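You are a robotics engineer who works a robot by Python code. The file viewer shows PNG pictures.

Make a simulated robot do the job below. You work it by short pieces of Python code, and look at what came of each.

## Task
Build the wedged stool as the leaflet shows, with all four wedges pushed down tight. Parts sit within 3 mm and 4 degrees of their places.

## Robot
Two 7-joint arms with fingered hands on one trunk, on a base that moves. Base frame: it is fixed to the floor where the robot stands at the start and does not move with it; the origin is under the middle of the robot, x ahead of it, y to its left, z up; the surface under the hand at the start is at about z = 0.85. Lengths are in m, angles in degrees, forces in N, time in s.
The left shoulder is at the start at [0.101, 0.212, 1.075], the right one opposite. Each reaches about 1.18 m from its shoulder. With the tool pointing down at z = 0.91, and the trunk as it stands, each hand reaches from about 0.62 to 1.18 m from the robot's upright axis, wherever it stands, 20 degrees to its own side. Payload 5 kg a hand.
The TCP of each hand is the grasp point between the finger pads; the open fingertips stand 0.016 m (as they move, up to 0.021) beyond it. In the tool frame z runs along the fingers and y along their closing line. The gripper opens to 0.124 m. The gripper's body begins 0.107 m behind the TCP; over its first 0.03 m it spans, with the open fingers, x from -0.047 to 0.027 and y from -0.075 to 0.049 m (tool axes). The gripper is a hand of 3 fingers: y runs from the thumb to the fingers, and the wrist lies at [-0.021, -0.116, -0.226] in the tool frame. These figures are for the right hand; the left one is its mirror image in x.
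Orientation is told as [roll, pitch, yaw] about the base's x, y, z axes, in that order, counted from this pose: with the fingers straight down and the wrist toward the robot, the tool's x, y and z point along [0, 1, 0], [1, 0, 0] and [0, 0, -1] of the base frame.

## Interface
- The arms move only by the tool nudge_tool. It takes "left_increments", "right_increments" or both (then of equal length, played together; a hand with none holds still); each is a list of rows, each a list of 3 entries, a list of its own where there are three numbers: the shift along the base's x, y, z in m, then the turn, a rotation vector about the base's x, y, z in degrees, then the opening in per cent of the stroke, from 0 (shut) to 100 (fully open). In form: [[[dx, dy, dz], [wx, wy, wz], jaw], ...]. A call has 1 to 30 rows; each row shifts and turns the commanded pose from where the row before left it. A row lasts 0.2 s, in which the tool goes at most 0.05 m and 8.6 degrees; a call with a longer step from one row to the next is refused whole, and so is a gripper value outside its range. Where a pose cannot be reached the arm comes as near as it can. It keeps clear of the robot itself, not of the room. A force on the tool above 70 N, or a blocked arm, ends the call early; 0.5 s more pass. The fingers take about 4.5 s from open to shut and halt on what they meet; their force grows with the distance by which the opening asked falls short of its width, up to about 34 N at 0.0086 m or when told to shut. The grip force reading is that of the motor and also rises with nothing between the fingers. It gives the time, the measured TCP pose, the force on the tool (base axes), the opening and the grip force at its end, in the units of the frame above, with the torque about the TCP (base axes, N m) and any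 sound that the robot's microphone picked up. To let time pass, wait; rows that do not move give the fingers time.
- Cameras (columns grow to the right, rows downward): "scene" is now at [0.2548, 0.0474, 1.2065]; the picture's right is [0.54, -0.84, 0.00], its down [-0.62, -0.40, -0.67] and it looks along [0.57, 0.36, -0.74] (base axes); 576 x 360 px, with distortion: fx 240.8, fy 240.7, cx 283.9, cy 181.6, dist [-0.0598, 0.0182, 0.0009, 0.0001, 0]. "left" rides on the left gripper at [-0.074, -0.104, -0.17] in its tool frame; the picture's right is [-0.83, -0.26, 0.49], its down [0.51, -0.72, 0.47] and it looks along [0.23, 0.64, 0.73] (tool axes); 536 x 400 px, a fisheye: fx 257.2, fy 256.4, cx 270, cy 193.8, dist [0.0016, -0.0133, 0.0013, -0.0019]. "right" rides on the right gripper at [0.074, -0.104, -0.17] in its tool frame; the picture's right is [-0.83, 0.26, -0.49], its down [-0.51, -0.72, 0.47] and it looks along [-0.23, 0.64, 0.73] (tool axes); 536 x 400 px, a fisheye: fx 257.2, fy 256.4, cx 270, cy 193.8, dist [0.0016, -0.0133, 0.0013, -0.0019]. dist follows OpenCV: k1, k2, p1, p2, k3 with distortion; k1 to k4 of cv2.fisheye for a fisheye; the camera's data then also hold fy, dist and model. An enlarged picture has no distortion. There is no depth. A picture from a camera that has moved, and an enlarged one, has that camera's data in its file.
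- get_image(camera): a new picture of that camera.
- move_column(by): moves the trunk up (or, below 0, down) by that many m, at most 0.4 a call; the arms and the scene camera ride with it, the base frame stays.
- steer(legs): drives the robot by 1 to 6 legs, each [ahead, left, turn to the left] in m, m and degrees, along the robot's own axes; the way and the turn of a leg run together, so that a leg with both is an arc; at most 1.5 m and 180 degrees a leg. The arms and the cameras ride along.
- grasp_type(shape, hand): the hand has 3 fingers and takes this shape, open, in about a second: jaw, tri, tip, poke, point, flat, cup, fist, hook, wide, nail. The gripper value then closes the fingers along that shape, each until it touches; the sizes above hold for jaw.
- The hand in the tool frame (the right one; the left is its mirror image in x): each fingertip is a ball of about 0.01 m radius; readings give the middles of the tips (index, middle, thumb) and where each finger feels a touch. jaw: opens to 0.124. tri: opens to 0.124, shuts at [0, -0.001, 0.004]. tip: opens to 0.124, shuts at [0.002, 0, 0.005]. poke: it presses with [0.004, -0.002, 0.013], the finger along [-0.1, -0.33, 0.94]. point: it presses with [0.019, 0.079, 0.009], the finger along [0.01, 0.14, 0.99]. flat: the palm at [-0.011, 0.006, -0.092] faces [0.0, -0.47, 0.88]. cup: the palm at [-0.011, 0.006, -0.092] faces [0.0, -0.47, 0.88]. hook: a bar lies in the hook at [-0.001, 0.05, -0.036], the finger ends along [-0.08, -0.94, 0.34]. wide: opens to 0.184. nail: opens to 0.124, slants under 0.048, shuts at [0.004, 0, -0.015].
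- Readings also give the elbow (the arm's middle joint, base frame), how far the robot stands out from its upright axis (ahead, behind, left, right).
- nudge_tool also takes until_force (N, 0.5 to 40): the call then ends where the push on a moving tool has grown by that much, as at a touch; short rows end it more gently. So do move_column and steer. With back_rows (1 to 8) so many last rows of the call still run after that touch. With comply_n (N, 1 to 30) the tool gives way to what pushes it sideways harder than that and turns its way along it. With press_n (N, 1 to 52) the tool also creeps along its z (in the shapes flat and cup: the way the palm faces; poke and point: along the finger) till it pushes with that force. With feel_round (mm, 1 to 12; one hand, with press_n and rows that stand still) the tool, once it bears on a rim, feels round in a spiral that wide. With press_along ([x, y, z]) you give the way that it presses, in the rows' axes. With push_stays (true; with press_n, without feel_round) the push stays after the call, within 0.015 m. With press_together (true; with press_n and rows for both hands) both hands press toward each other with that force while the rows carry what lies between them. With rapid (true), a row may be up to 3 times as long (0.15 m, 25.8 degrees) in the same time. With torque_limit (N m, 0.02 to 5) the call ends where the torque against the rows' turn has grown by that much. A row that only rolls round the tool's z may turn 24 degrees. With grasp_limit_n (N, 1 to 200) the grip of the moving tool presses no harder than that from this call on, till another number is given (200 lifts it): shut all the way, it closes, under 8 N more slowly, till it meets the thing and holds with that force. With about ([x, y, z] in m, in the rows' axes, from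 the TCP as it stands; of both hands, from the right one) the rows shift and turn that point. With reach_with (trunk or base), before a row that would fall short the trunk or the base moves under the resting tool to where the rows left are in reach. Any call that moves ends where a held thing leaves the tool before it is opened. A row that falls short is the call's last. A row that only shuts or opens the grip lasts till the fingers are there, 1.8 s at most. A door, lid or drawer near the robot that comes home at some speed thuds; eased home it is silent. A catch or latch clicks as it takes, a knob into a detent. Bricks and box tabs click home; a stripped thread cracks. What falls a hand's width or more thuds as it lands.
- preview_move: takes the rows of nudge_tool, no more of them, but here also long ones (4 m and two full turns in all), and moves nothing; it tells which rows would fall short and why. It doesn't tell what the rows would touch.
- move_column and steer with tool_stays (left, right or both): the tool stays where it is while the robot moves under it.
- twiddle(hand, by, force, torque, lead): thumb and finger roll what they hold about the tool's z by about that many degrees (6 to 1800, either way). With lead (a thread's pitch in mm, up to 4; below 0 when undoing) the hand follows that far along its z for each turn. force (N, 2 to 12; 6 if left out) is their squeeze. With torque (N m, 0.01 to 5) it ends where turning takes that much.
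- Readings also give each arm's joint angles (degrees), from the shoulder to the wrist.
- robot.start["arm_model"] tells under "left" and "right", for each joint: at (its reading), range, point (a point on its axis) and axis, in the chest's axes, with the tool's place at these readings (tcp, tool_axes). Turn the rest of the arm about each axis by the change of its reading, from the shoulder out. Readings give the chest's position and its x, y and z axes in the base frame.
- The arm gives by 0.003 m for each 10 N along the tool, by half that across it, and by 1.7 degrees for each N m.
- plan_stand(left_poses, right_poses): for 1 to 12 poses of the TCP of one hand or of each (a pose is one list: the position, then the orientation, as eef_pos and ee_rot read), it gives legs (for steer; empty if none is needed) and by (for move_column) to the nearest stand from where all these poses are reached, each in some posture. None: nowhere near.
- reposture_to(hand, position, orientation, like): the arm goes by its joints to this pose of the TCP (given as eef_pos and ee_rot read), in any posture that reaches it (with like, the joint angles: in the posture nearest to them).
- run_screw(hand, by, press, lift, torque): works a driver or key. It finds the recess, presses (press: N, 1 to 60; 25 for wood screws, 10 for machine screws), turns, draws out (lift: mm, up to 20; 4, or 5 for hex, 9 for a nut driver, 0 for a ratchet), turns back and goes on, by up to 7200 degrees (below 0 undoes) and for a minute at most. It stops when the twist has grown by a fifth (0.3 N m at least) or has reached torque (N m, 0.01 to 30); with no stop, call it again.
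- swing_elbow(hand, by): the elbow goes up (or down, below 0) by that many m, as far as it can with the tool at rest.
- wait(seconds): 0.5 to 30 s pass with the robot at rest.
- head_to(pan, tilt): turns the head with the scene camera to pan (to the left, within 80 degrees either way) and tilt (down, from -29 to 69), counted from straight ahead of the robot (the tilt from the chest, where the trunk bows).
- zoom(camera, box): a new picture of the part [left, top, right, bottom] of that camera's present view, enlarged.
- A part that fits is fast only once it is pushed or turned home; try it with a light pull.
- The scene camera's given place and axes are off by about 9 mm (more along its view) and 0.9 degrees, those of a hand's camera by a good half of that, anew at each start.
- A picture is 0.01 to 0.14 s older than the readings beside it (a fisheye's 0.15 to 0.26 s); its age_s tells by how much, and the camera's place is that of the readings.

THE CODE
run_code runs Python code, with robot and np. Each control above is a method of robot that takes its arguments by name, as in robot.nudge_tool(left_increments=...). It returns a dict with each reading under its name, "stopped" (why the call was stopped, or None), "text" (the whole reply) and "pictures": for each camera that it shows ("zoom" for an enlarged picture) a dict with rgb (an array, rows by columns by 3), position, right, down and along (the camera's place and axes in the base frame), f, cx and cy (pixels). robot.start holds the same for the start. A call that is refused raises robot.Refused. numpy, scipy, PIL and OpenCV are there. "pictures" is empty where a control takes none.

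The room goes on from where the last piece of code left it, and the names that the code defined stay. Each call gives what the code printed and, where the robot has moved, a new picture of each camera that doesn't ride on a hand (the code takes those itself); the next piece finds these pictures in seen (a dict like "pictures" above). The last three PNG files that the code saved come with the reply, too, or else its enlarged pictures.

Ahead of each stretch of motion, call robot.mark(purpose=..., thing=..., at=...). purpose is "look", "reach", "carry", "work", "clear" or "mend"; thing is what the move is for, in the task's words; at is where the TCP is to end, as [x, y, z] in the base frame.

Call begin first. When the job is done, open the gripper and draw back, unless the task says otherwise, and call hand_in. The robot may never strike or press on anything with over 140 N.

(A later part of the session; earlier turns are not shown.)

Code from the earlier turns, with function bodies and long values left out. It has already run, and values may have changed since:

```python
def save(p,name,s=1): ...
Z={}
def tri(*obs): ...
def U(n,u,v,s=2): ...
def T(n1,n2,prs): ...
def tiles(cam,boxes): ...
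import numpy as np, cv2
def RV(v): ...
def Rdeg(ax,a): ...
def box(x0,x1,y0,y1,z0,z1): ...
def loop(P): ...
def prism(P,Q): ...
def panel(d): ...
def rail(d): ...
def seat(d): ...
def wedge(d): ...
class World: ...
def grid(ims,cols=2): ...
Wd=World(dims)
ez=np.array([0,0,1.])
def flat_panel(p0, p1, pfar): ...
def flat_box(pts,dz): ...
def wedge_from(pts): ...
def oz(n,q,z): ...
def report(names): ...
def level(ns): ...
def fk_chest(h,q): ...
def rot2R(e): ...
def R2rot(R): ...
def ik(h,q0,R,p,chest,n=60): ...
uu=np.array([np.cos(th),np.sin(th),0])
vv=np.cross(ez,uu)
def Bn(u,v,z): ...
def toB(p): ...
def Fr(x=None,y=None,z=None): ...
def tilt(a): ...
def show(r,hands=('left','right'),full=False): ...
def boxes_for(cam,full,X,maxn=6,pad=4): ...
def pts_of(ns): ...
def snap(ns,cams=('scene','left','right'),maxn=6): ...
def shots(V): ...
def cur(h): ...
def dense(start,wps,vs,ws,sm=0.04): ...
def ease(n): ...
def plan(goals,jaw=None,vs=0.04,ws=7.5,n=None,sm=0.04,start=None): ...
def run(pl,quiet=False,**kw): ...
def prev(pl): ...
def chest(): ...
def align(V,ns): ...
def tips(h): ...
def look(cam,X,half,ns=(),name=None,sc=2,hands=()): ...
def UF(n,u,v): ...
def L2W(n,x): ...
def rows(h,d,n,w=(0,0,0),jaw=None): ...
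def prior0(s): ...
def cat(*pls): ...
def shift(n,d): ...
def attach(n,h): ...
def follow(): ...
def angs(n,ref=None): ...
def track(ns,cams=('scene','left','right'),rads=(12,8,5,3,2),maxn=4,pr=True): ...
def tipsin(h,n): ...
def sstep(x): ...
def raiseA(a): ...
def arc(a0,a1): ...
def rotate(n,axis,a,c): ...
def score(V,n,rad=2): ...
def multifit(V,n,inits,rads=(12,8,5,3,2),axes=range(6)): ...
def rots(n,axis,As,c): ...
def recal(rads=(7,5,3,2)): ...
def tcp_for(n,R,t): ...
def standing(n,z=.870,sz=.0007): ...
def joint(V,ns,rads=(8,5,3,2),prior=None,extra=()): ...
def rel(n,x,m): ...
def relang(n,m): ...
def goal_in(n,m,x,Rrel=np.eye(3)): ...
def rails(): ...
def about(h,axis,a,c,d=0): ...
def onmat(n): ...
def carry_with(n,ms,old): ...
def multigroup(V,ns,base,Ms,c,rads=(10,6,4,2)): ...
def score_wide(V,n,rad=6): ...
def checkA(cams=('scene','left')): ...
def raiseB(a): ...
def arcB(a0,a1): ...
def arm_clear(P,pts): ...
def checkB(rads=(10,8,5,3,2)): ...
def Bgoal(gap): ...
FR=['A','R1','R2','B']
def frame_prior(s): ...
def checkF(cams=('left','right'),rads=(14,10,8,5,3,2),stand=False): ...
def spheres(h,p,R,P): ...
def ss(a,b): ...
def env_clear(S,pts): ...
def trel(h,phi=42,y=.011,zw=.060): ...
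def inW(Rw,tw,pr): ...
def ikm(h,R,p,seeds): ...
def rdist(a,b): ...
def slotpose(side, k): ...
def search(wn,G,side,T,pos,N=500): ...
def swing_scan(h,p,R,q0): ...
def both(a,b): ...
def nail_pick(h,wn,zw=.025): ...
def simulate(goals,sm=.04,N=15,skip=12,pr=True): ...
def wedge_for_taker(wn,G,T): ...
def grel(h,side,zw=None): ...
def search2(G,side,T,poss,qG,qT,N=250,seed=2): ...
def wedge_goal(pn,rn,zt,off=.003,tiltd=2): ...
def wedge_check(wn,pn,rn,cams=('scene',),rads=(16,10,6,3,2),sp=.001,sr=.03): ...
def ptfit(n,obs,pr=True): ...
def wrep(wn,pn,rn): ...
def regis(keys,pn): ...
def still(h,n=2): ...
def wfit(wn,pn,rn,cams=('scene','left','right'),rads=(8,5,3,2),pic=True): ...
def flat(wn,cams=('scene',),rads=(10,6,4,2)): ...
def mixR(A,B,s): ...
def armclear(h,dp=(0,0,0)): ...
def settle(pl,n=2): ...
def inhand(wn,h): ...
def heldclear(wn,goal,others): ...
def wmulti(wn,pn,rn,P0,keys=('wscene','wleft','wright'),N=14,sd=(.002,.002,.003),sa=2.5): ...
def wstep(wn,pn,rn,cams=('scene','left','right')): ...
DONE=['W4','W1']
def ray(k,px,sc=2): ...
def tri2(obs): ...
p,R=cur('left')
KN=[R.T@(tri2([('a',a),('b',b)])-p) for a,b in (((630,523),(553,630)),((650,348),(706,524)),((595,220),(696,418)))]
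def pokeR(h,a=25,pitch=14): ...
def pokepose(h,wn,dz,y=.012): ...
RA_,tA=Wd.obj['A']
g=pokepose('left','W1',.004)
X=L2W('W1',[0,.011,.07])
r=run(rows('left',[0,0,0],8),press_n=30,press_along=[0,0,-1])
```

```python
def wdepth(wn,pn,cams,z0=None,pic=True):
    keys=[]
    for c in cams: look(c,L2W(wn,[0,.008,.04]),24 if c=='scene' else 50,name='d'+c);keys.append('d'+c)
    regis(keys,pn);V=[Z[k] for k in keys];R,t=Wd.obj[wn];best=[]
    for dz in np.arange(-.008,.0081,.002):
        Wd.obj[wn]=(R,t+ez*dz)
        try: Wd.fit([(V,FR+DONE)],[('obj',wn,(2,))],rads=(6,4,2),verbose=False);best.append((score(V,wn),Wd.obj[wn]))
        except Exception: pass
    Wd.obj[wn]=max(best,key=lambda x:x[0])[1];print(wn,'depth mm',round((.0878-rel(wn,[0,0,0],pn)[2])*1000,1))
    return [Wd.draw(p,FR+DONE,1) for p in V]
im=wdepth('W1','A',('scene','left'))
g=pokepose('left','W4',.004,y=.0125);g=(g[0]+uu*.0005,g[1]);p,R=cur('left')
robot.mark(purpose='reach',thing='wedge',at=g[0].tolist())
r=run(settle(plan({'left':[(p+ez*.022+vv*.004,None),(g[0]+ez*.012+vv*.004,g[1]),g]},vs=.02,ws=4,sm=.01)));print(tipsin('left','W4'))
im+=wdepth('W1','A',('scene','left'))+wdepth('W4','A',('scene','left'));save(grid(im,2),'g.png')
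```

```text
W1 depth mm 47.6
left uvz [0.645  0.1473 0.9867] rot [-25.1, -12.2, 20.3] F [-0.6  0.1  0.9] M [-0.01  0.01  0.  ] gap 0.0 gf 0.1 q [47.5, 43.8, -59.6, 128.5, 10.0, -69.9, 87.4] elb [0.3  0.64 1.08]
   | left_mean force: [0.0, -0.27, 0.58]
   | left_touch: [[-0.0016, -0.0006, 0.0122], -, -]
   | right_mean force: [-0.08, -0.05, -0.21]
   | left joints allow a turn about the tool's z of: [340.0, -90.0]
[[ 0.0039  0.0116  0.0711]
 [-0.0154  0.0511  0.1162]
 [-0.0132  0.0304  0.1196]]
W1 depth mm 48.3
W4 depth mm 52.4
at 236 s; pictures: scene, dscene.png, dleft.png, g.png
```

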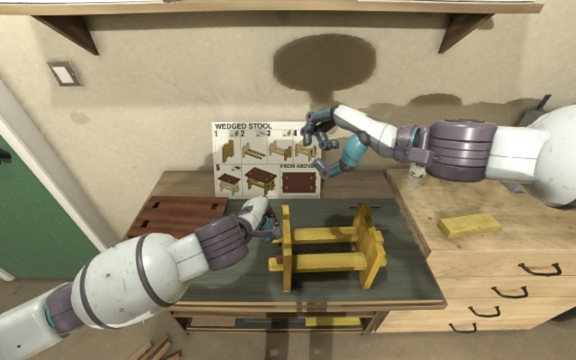

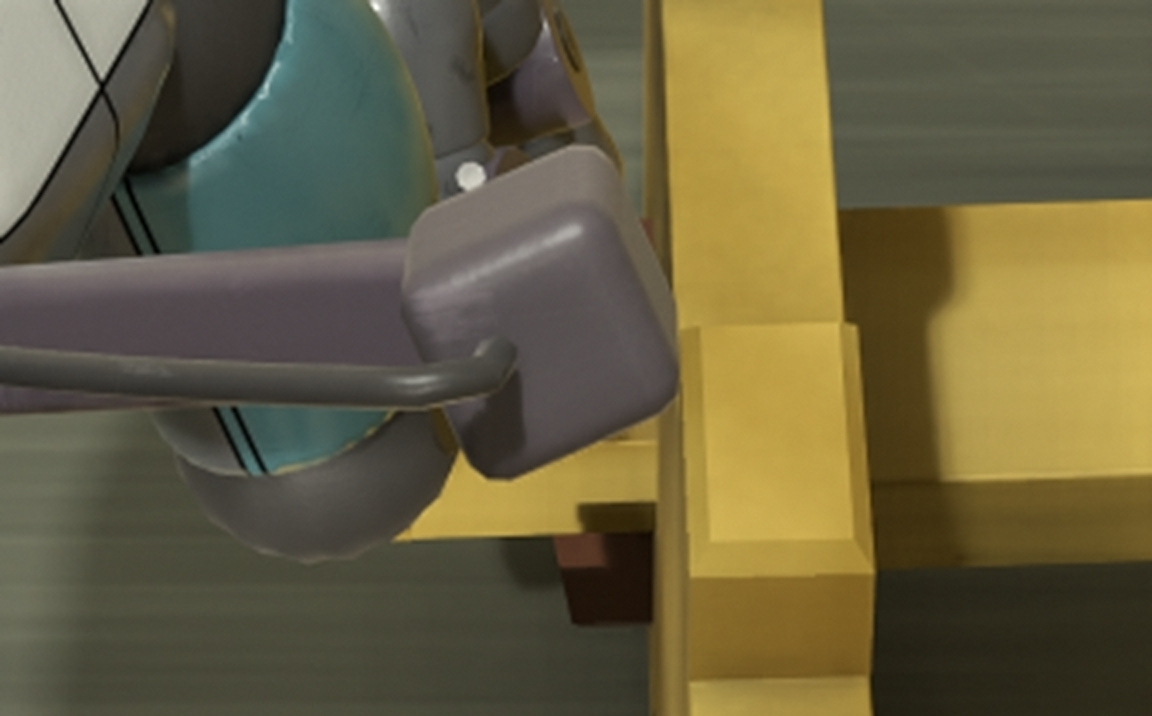

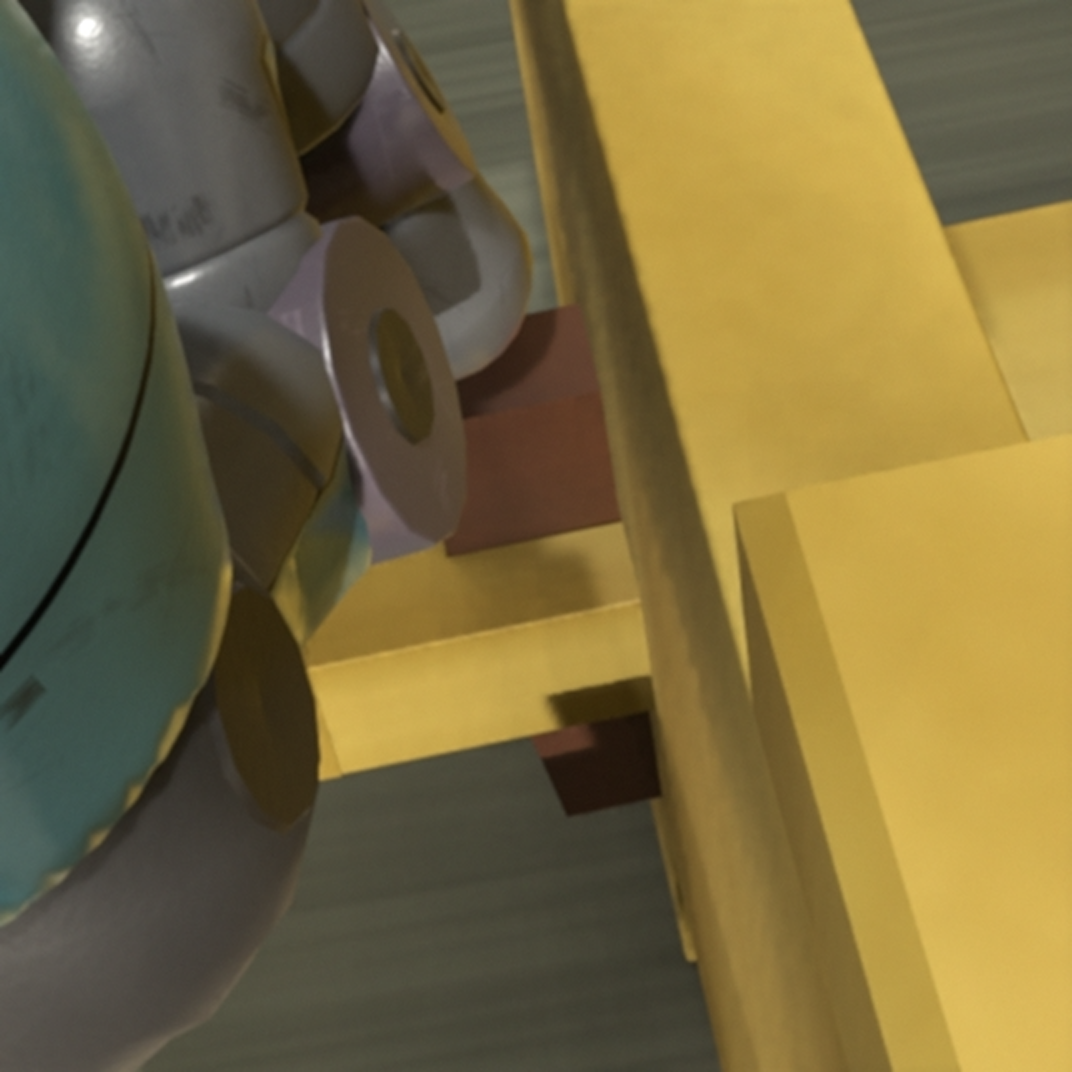

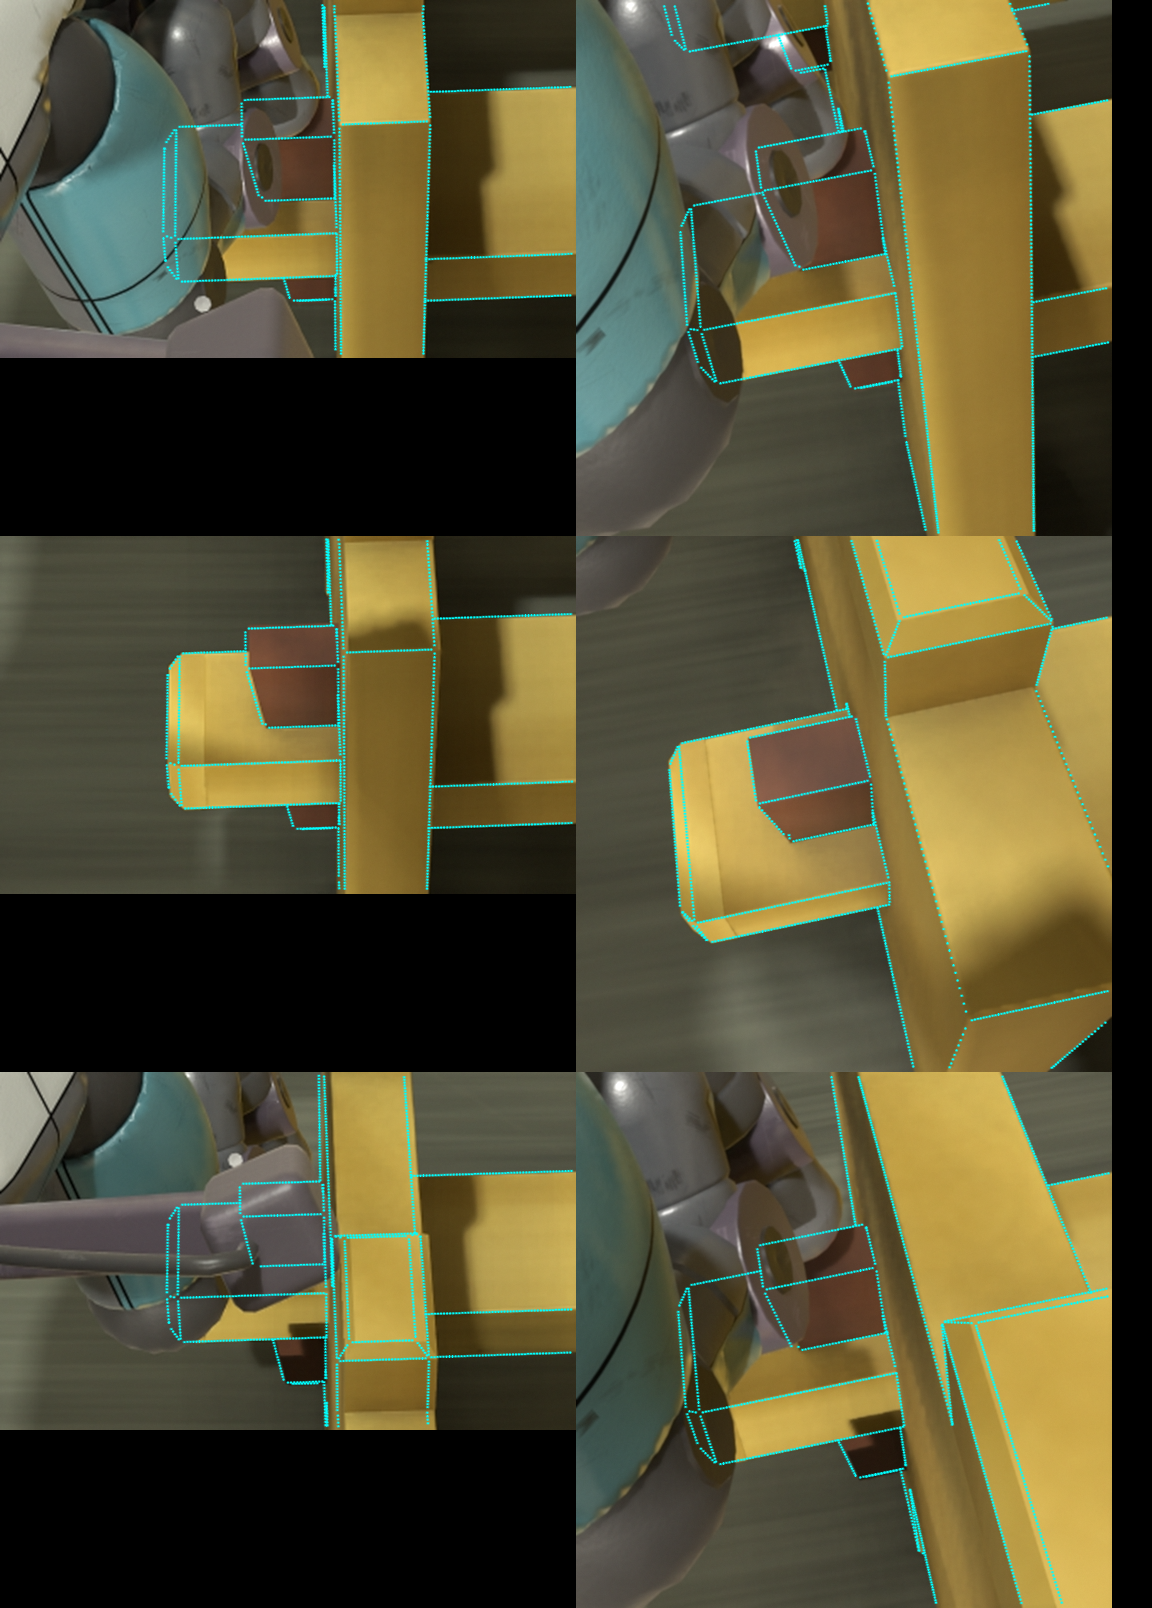

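```python
V=checkF(('left','right'),rads=(8,5,3,2))
for n in ('R1','R2'): print(n,rel(n,[0,.1007,0],'A'),relang(n,'A'),rel(n,[0,-.1007,0],'B'))
look('scene',L2W('A',[0,-.009,.085]),32,ns=[],name='a');look('right',L2W('A',[0,-.009,.085]),50,ns=[],name='b');look('left',L2W('W1',[0,.01,.05]),24,ns=[],name='c');
```

```text
n 1042 med 0.193 in1 0.938
n 3538 med 0.236 in1 0.923
('left', 91) [ 0.9 -0.9  0.2  0.9  0.3  1.8]
('right', 91) [ 0.3  1.1 -1.4 -3.  -1.1  0.9]
A [0.5991 0.1192 0.8696] [ 0.52 -0.02  1.87]
B [ 0.6059 -0.1019  0.8695] [-0.   -0.15  1.98]
R1 shoulder gaps mm [0.  1.1]
R2 shoulder gaps mm [-0.3  1.3]
R1 [-0.0455 -0.009   0.0787] [-0.53  0.03 -0.03] [ 0.0449 -0.0101  0.0789]
R2 [ 0.0446 -0.0087  0.0789] [-0.58 -0.11 -0.07] [-0.0451 -0.0103  0.0791]
at 236 s; pictures: a.png, b.png, c.png
```

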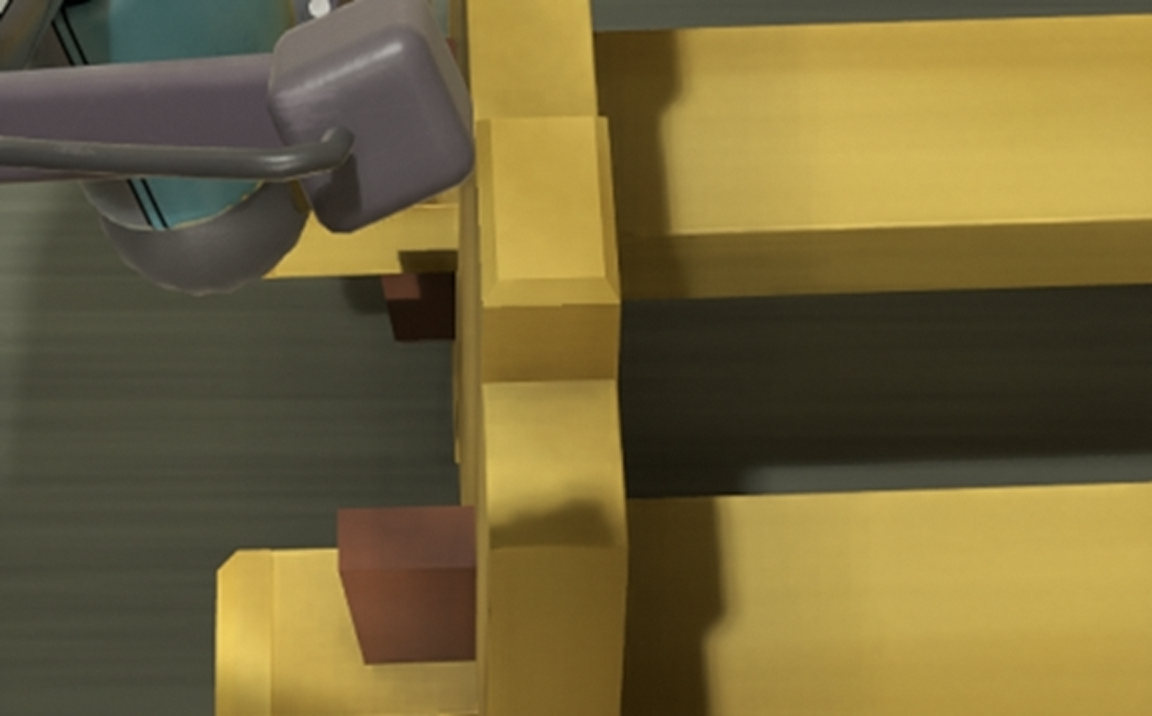

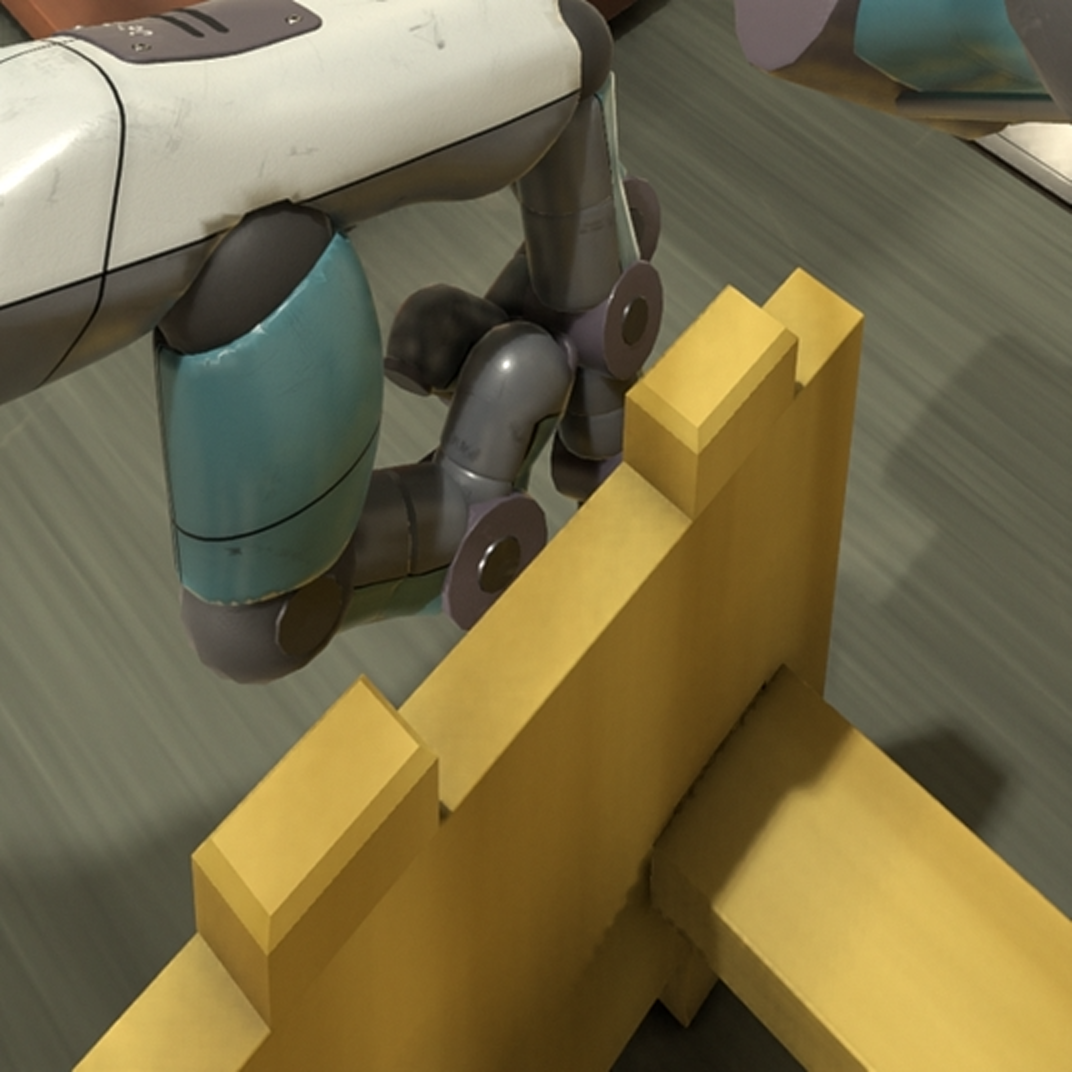

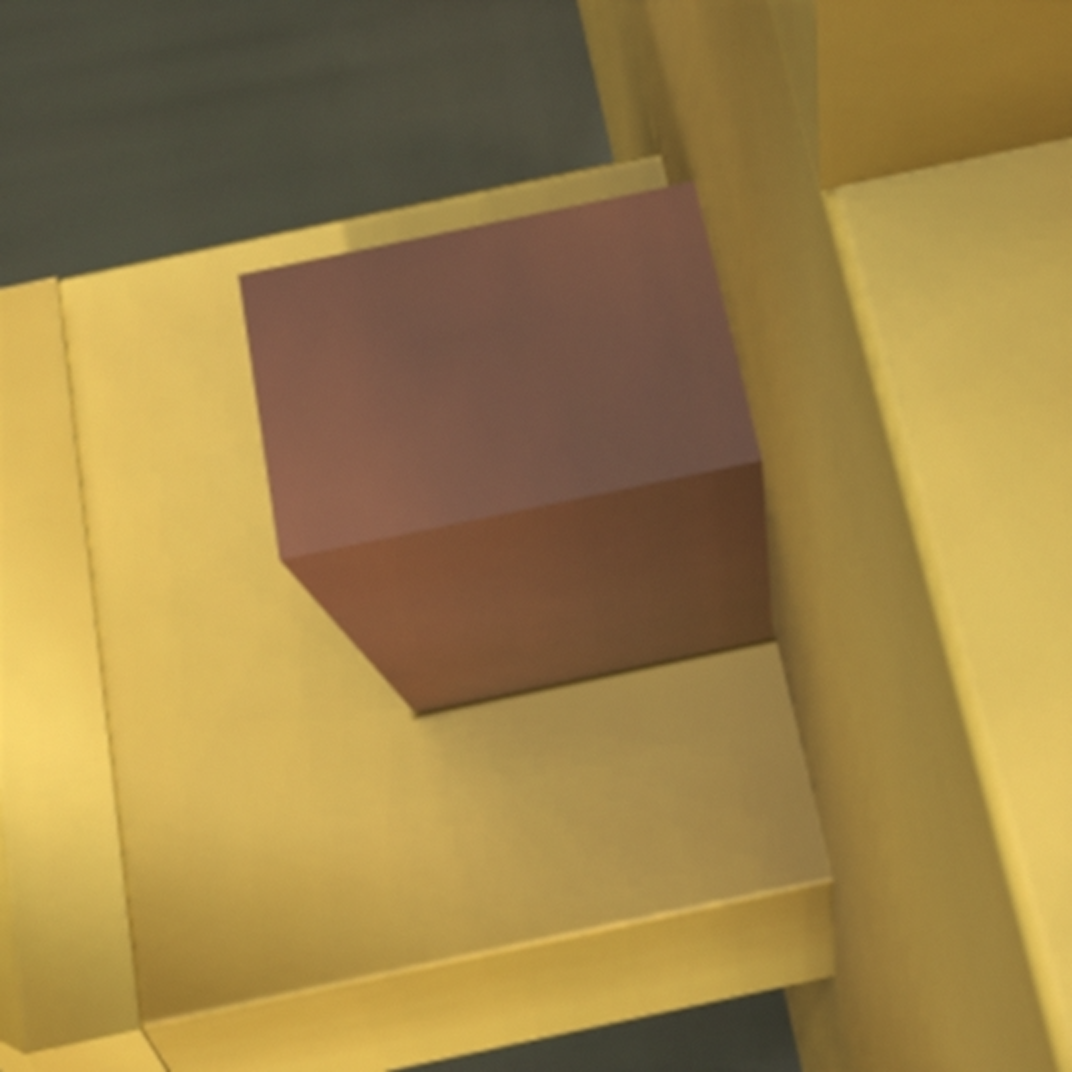

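```python
for wn,k in (('W1',-1),('W4',1)):
    z=rel(wn,[0,0,0],'A')[2];Wd.obj[wn]=(Wd.obj['A'][0],L2W('A',[k*.045-.0004,.009,z]))
robot.mark(purpose='work',thing='wedge',at=(cur('left')[0]-ez*.004).tolist())
r=run(cat(rows('left',ez*.002-uu*.001,1),rows('left',-uu*.0025+vv*.0005,1)),quiet=True)
r=run(rows('left',[0,0,0],7),press_n=12,press_along=[0,0,-1]);print(tipsin('left','W4'));print([l for l in r['text'].split('\n') if 'sound' in l or 'press' in l])
im=wdepth('W4','A',('scene','left'))+wdepth('W1','A',('scene','left'));save(grid(im,2),'g.png')
```

```text
left uvz [0.6408 0.149  0.9707] rot [-25.1, -12.2, 20.3] F [-0.4  0.4  3.9] M [-0.03 -0.01 -0.01] gap 0.0 gf 0.0 q [45.6, 43.9, -59.8, 127.9, 8.0, -68.5, 87.7] elb [0.29 0.64 1.07]
   | left_mean force: [0.19, 0.44, 3.03]
   | left_touch: [[-0.0006, -0.0004, 0.0121], -, -]
   | right_mean force: [0.04, 0.17, -0.06]
   | left joints allow a turn about the tool's z of: [340.0, -60.0]
[[-0.0005  0.0152  0.0646]
 [-0.0193  0.0543  0.1084]
 [-0.017   0.0337  0.1119]]
[]
W4 depth mm 62.9
W1 depth mm 46.6
at 239 s; pictures: scene, dscene.png, dleft.png, g.png
```

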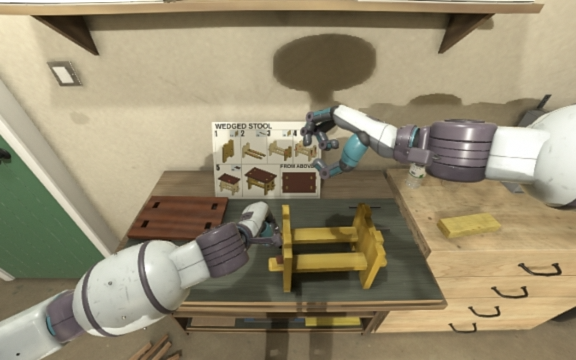

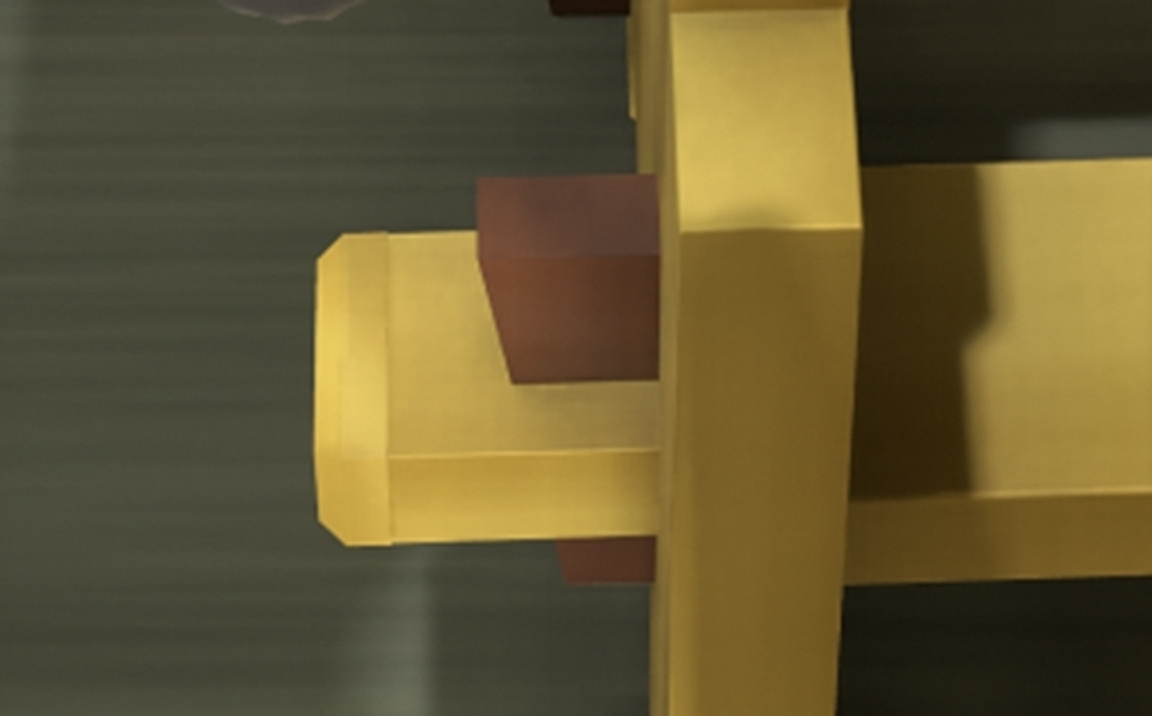

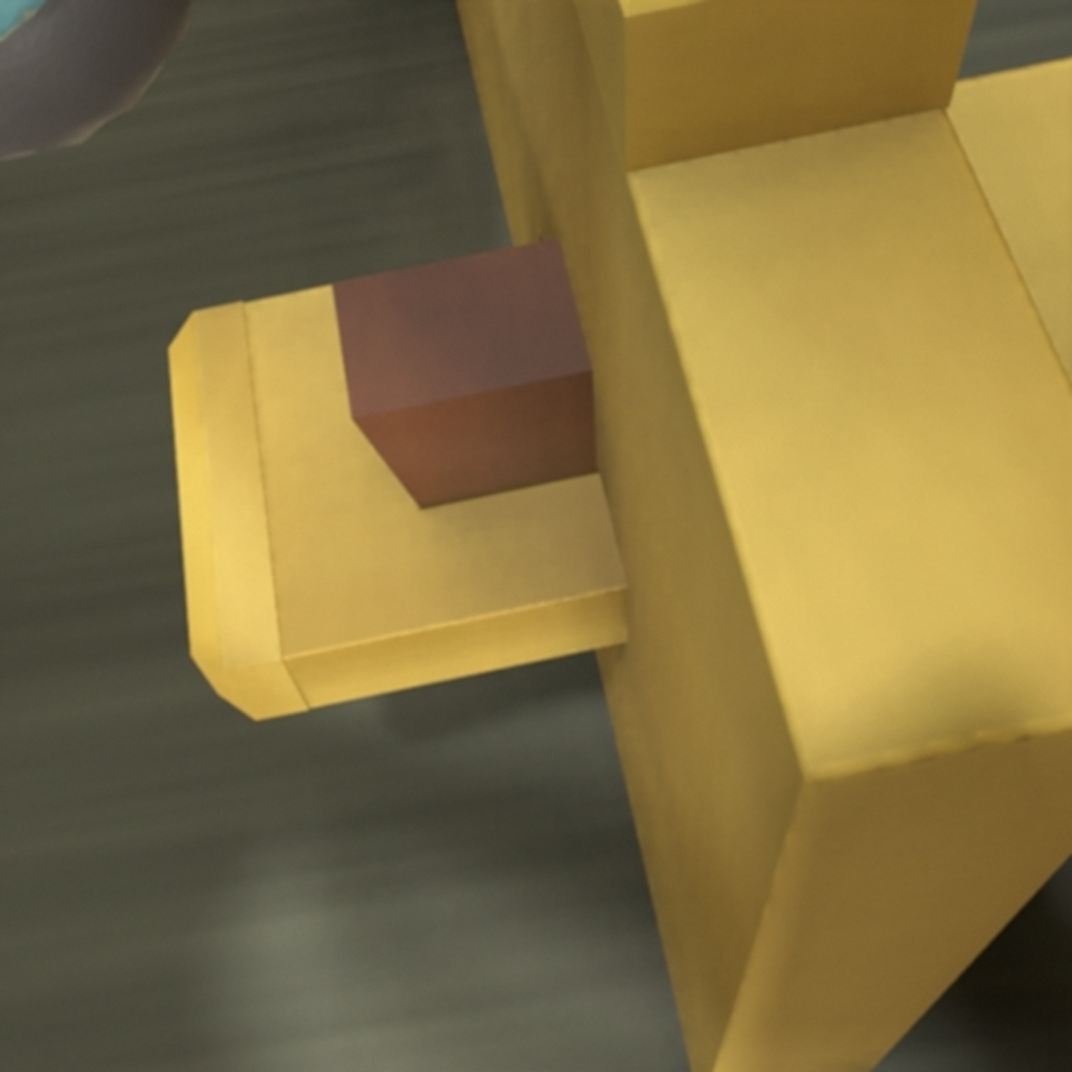

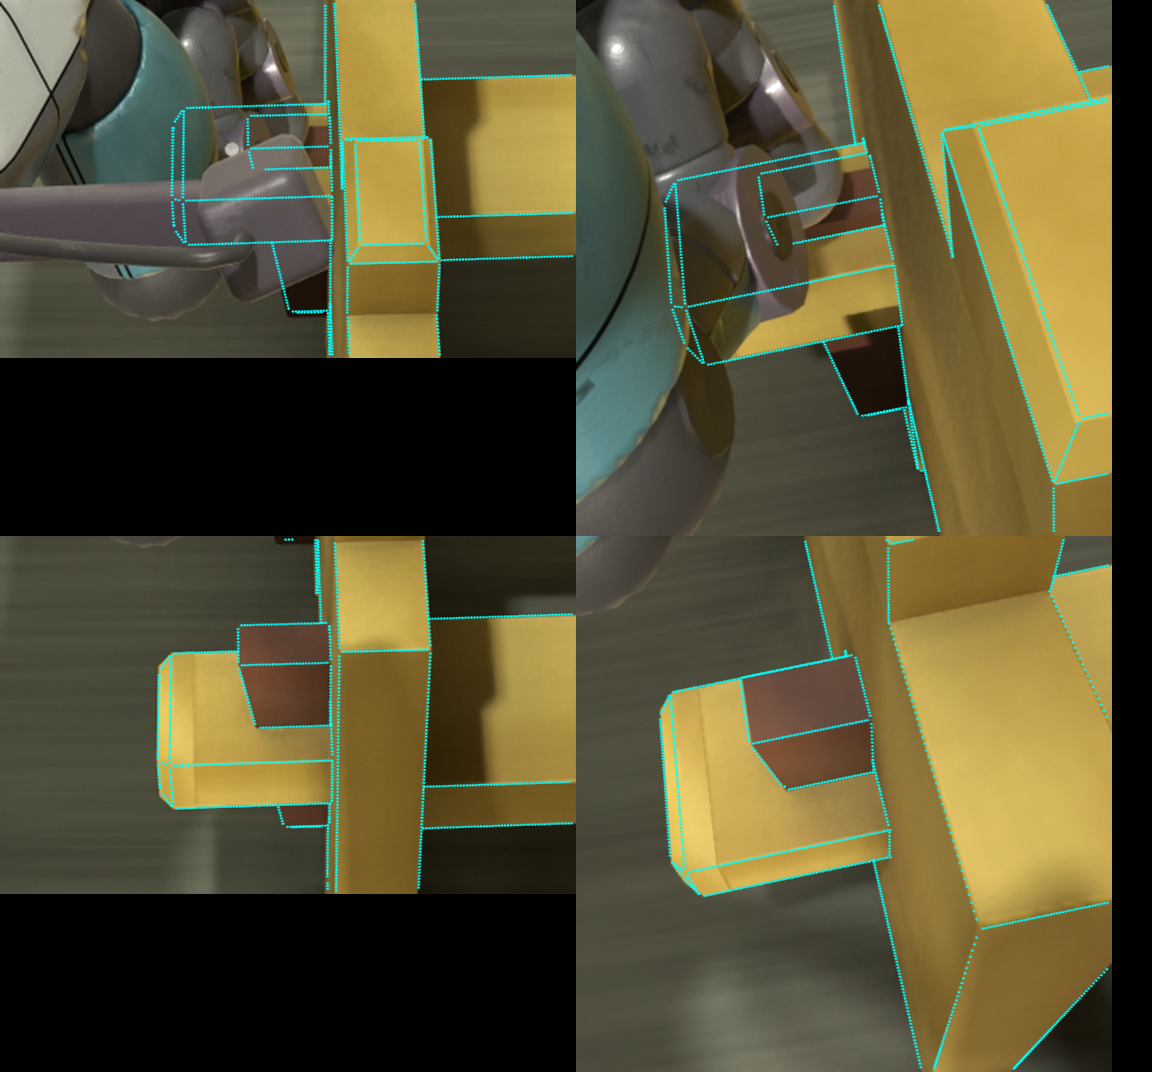

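```python
robot.mark(purpose='mend',thing='wedge',at=(cur('left')[0]+ez*.03+vv*.02).tolist())
p,R=cur('left');r=run(settle(plan({'left':[(p+ez*.015+vv*.003,None),(p+ez*.04+vv*.035,R)]},vs=.02,sm=.01),3))
im=wdepth('W4','A',('scene','left'))+wdepth('W1','A',('scene','left'));save(grid(im,2),'g.png')
look('scene',L2W('A',[.045,.02,.07]),20,ns=[],name='a');look('left',L2W('A',[.045,.02,.07]),36,ns=[],name='b');
```

```text
left uvz [0.6411 0.184  1.0084] rot [-25.1, -12.2, 20.3] F [ 0.2 -0.4 -0.3] M [ 0.   -0.04 -0.02] gap 0.0 gf 0.0 q [46.9, 48.6, -56.3, 131.2, 14.0, -68.6, 86.2] elb [0.28 0.67 1.1 ]
   | left_mean force: [0.31, 0.22, 0.01]
   | right_mean force: [-0.34, -0.16, -0.03]
   | left joints allow a turn about the tool's z of: [60.0, -90.0]
W4 depth mm 66.7
W1 depth mm 46.4
at 241 s; pictures: scene, g.png, a.png, b.png
```

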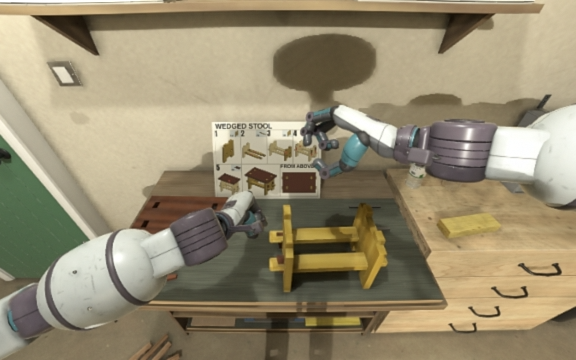

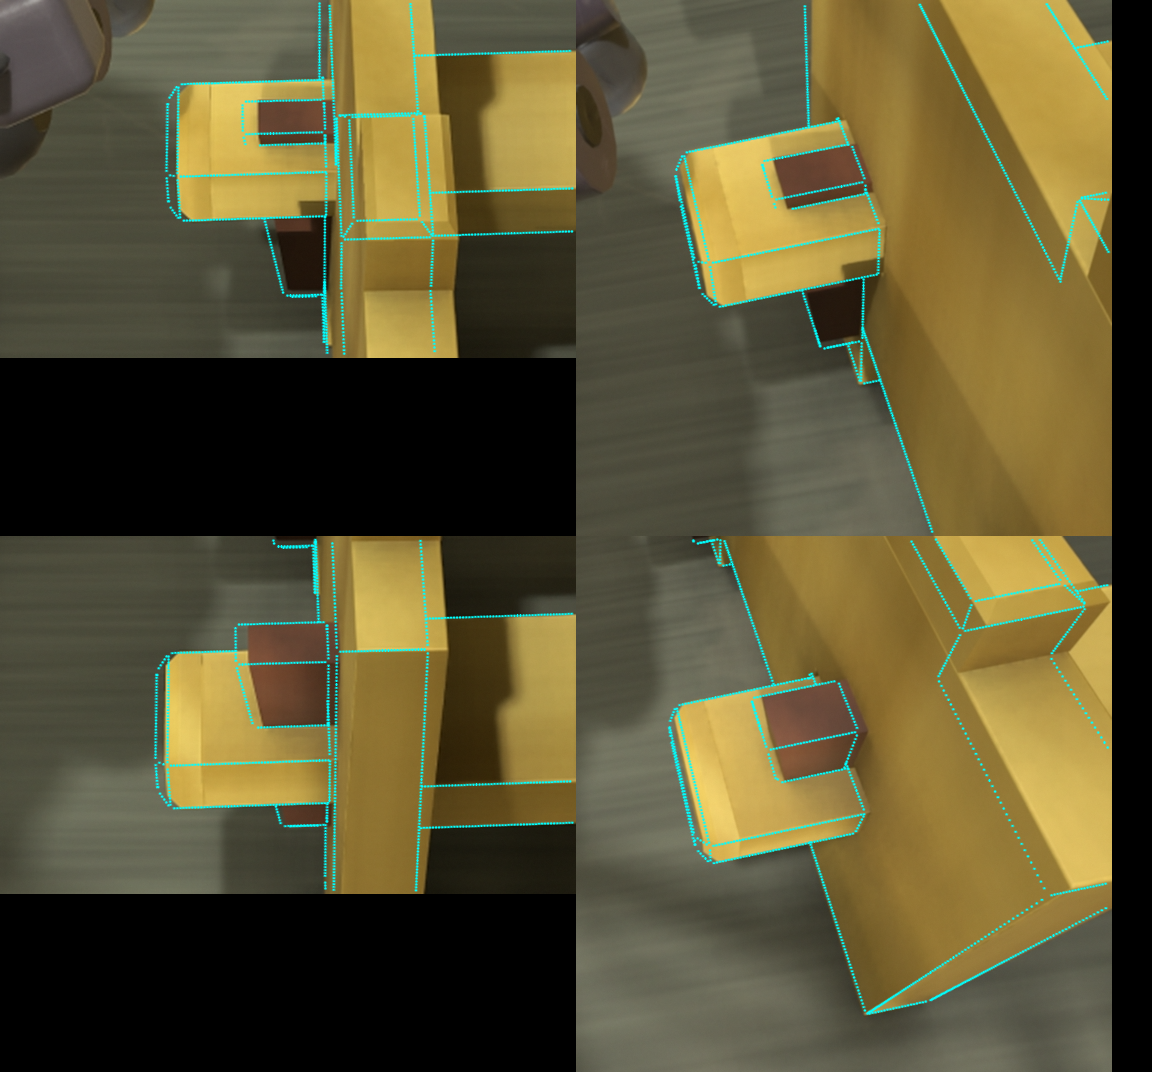

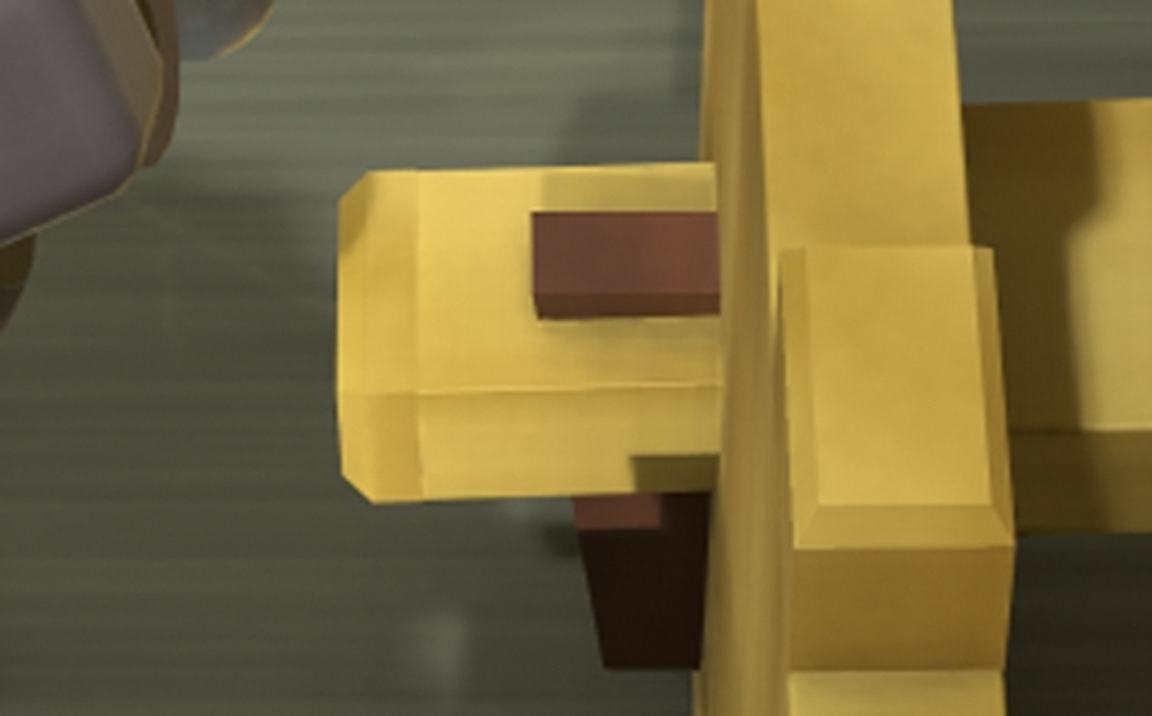

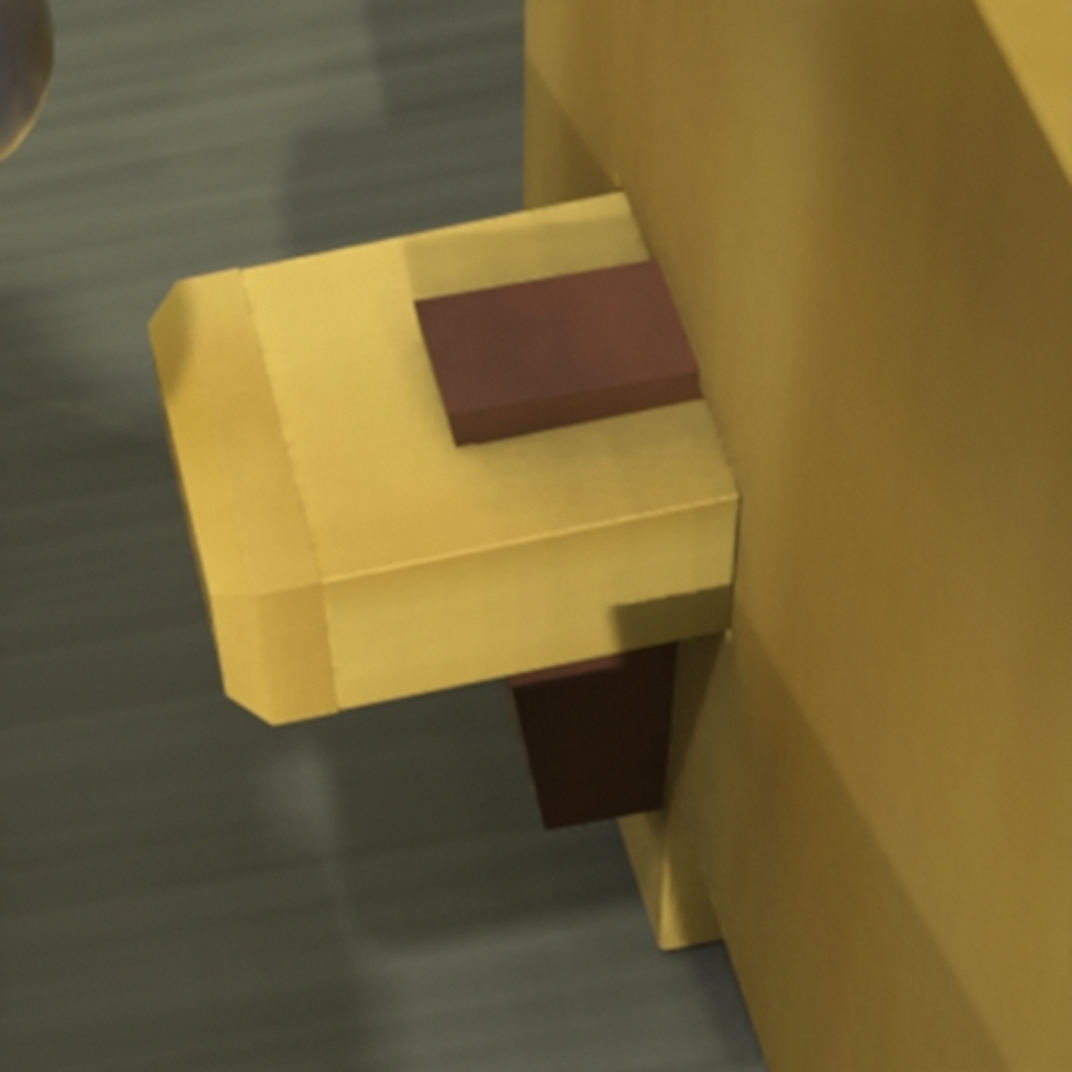

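```python
V=checkF(('left','right'),rads=(14,10,8,5,3,2))
for n in ('R1','R2'): print(n,rel(n,[0,.1007,0],'A'),relang(n,'A'),rel(n,[0,-.1007,0],'B'))
im=[]
for wn,k,dp,rn in (('W1',-1,.0465,'R1'),('W4',1,.0665,'R2')):
    Wd.obj[wn]=(Wd.obj['A'][0],L2W('A',[k*.045-.0004,.009,.0878-dp]))
    im+=wdepth(wn,'A',('scene','left'))
save(grid(im,2),'g.png')
look('scene',L2W('A',[0,-.009,.085]),32,ns=[],name='a');look('right',L2W('A',[0,-.009,.085]),50,ns=FR,name='b');
```

```text
n 1070 med 0.186 in1 0.949
n 3731 med 0.234 in1 0.92
('left', 96) [ 1.   0.2  1.7  1.1 -1.3  2.3]
('right', 96) [ 0.   0.9 -1.3 -2.9 -1.3  0.4]
A [0.599  0.1195 0.87  ] [ 1.94 -0.04  1.77]
B [ 0.6055 -0.1017  0.8701] [ 1.05 -0.1   2.01]
R1 shoulder gaps mm [0.1 0.7]
R2 shoulder gaps mm [-0.3  0.8]
R1 [-0.0456 -0.0091  0.0793] [-1.94 -0.01 -0.02] [ 0.0453 -0.0097  0.0787]
R2 [ 0.0449 -0.0087  0.0793] [-2.01 -0.04 -0.01] [-0.0453 -0.0098  0.0789]
W1 depth mm 46.7
W4 depth mm 66.7
at 241 s; pictures: g.png, a.png, b.png
```

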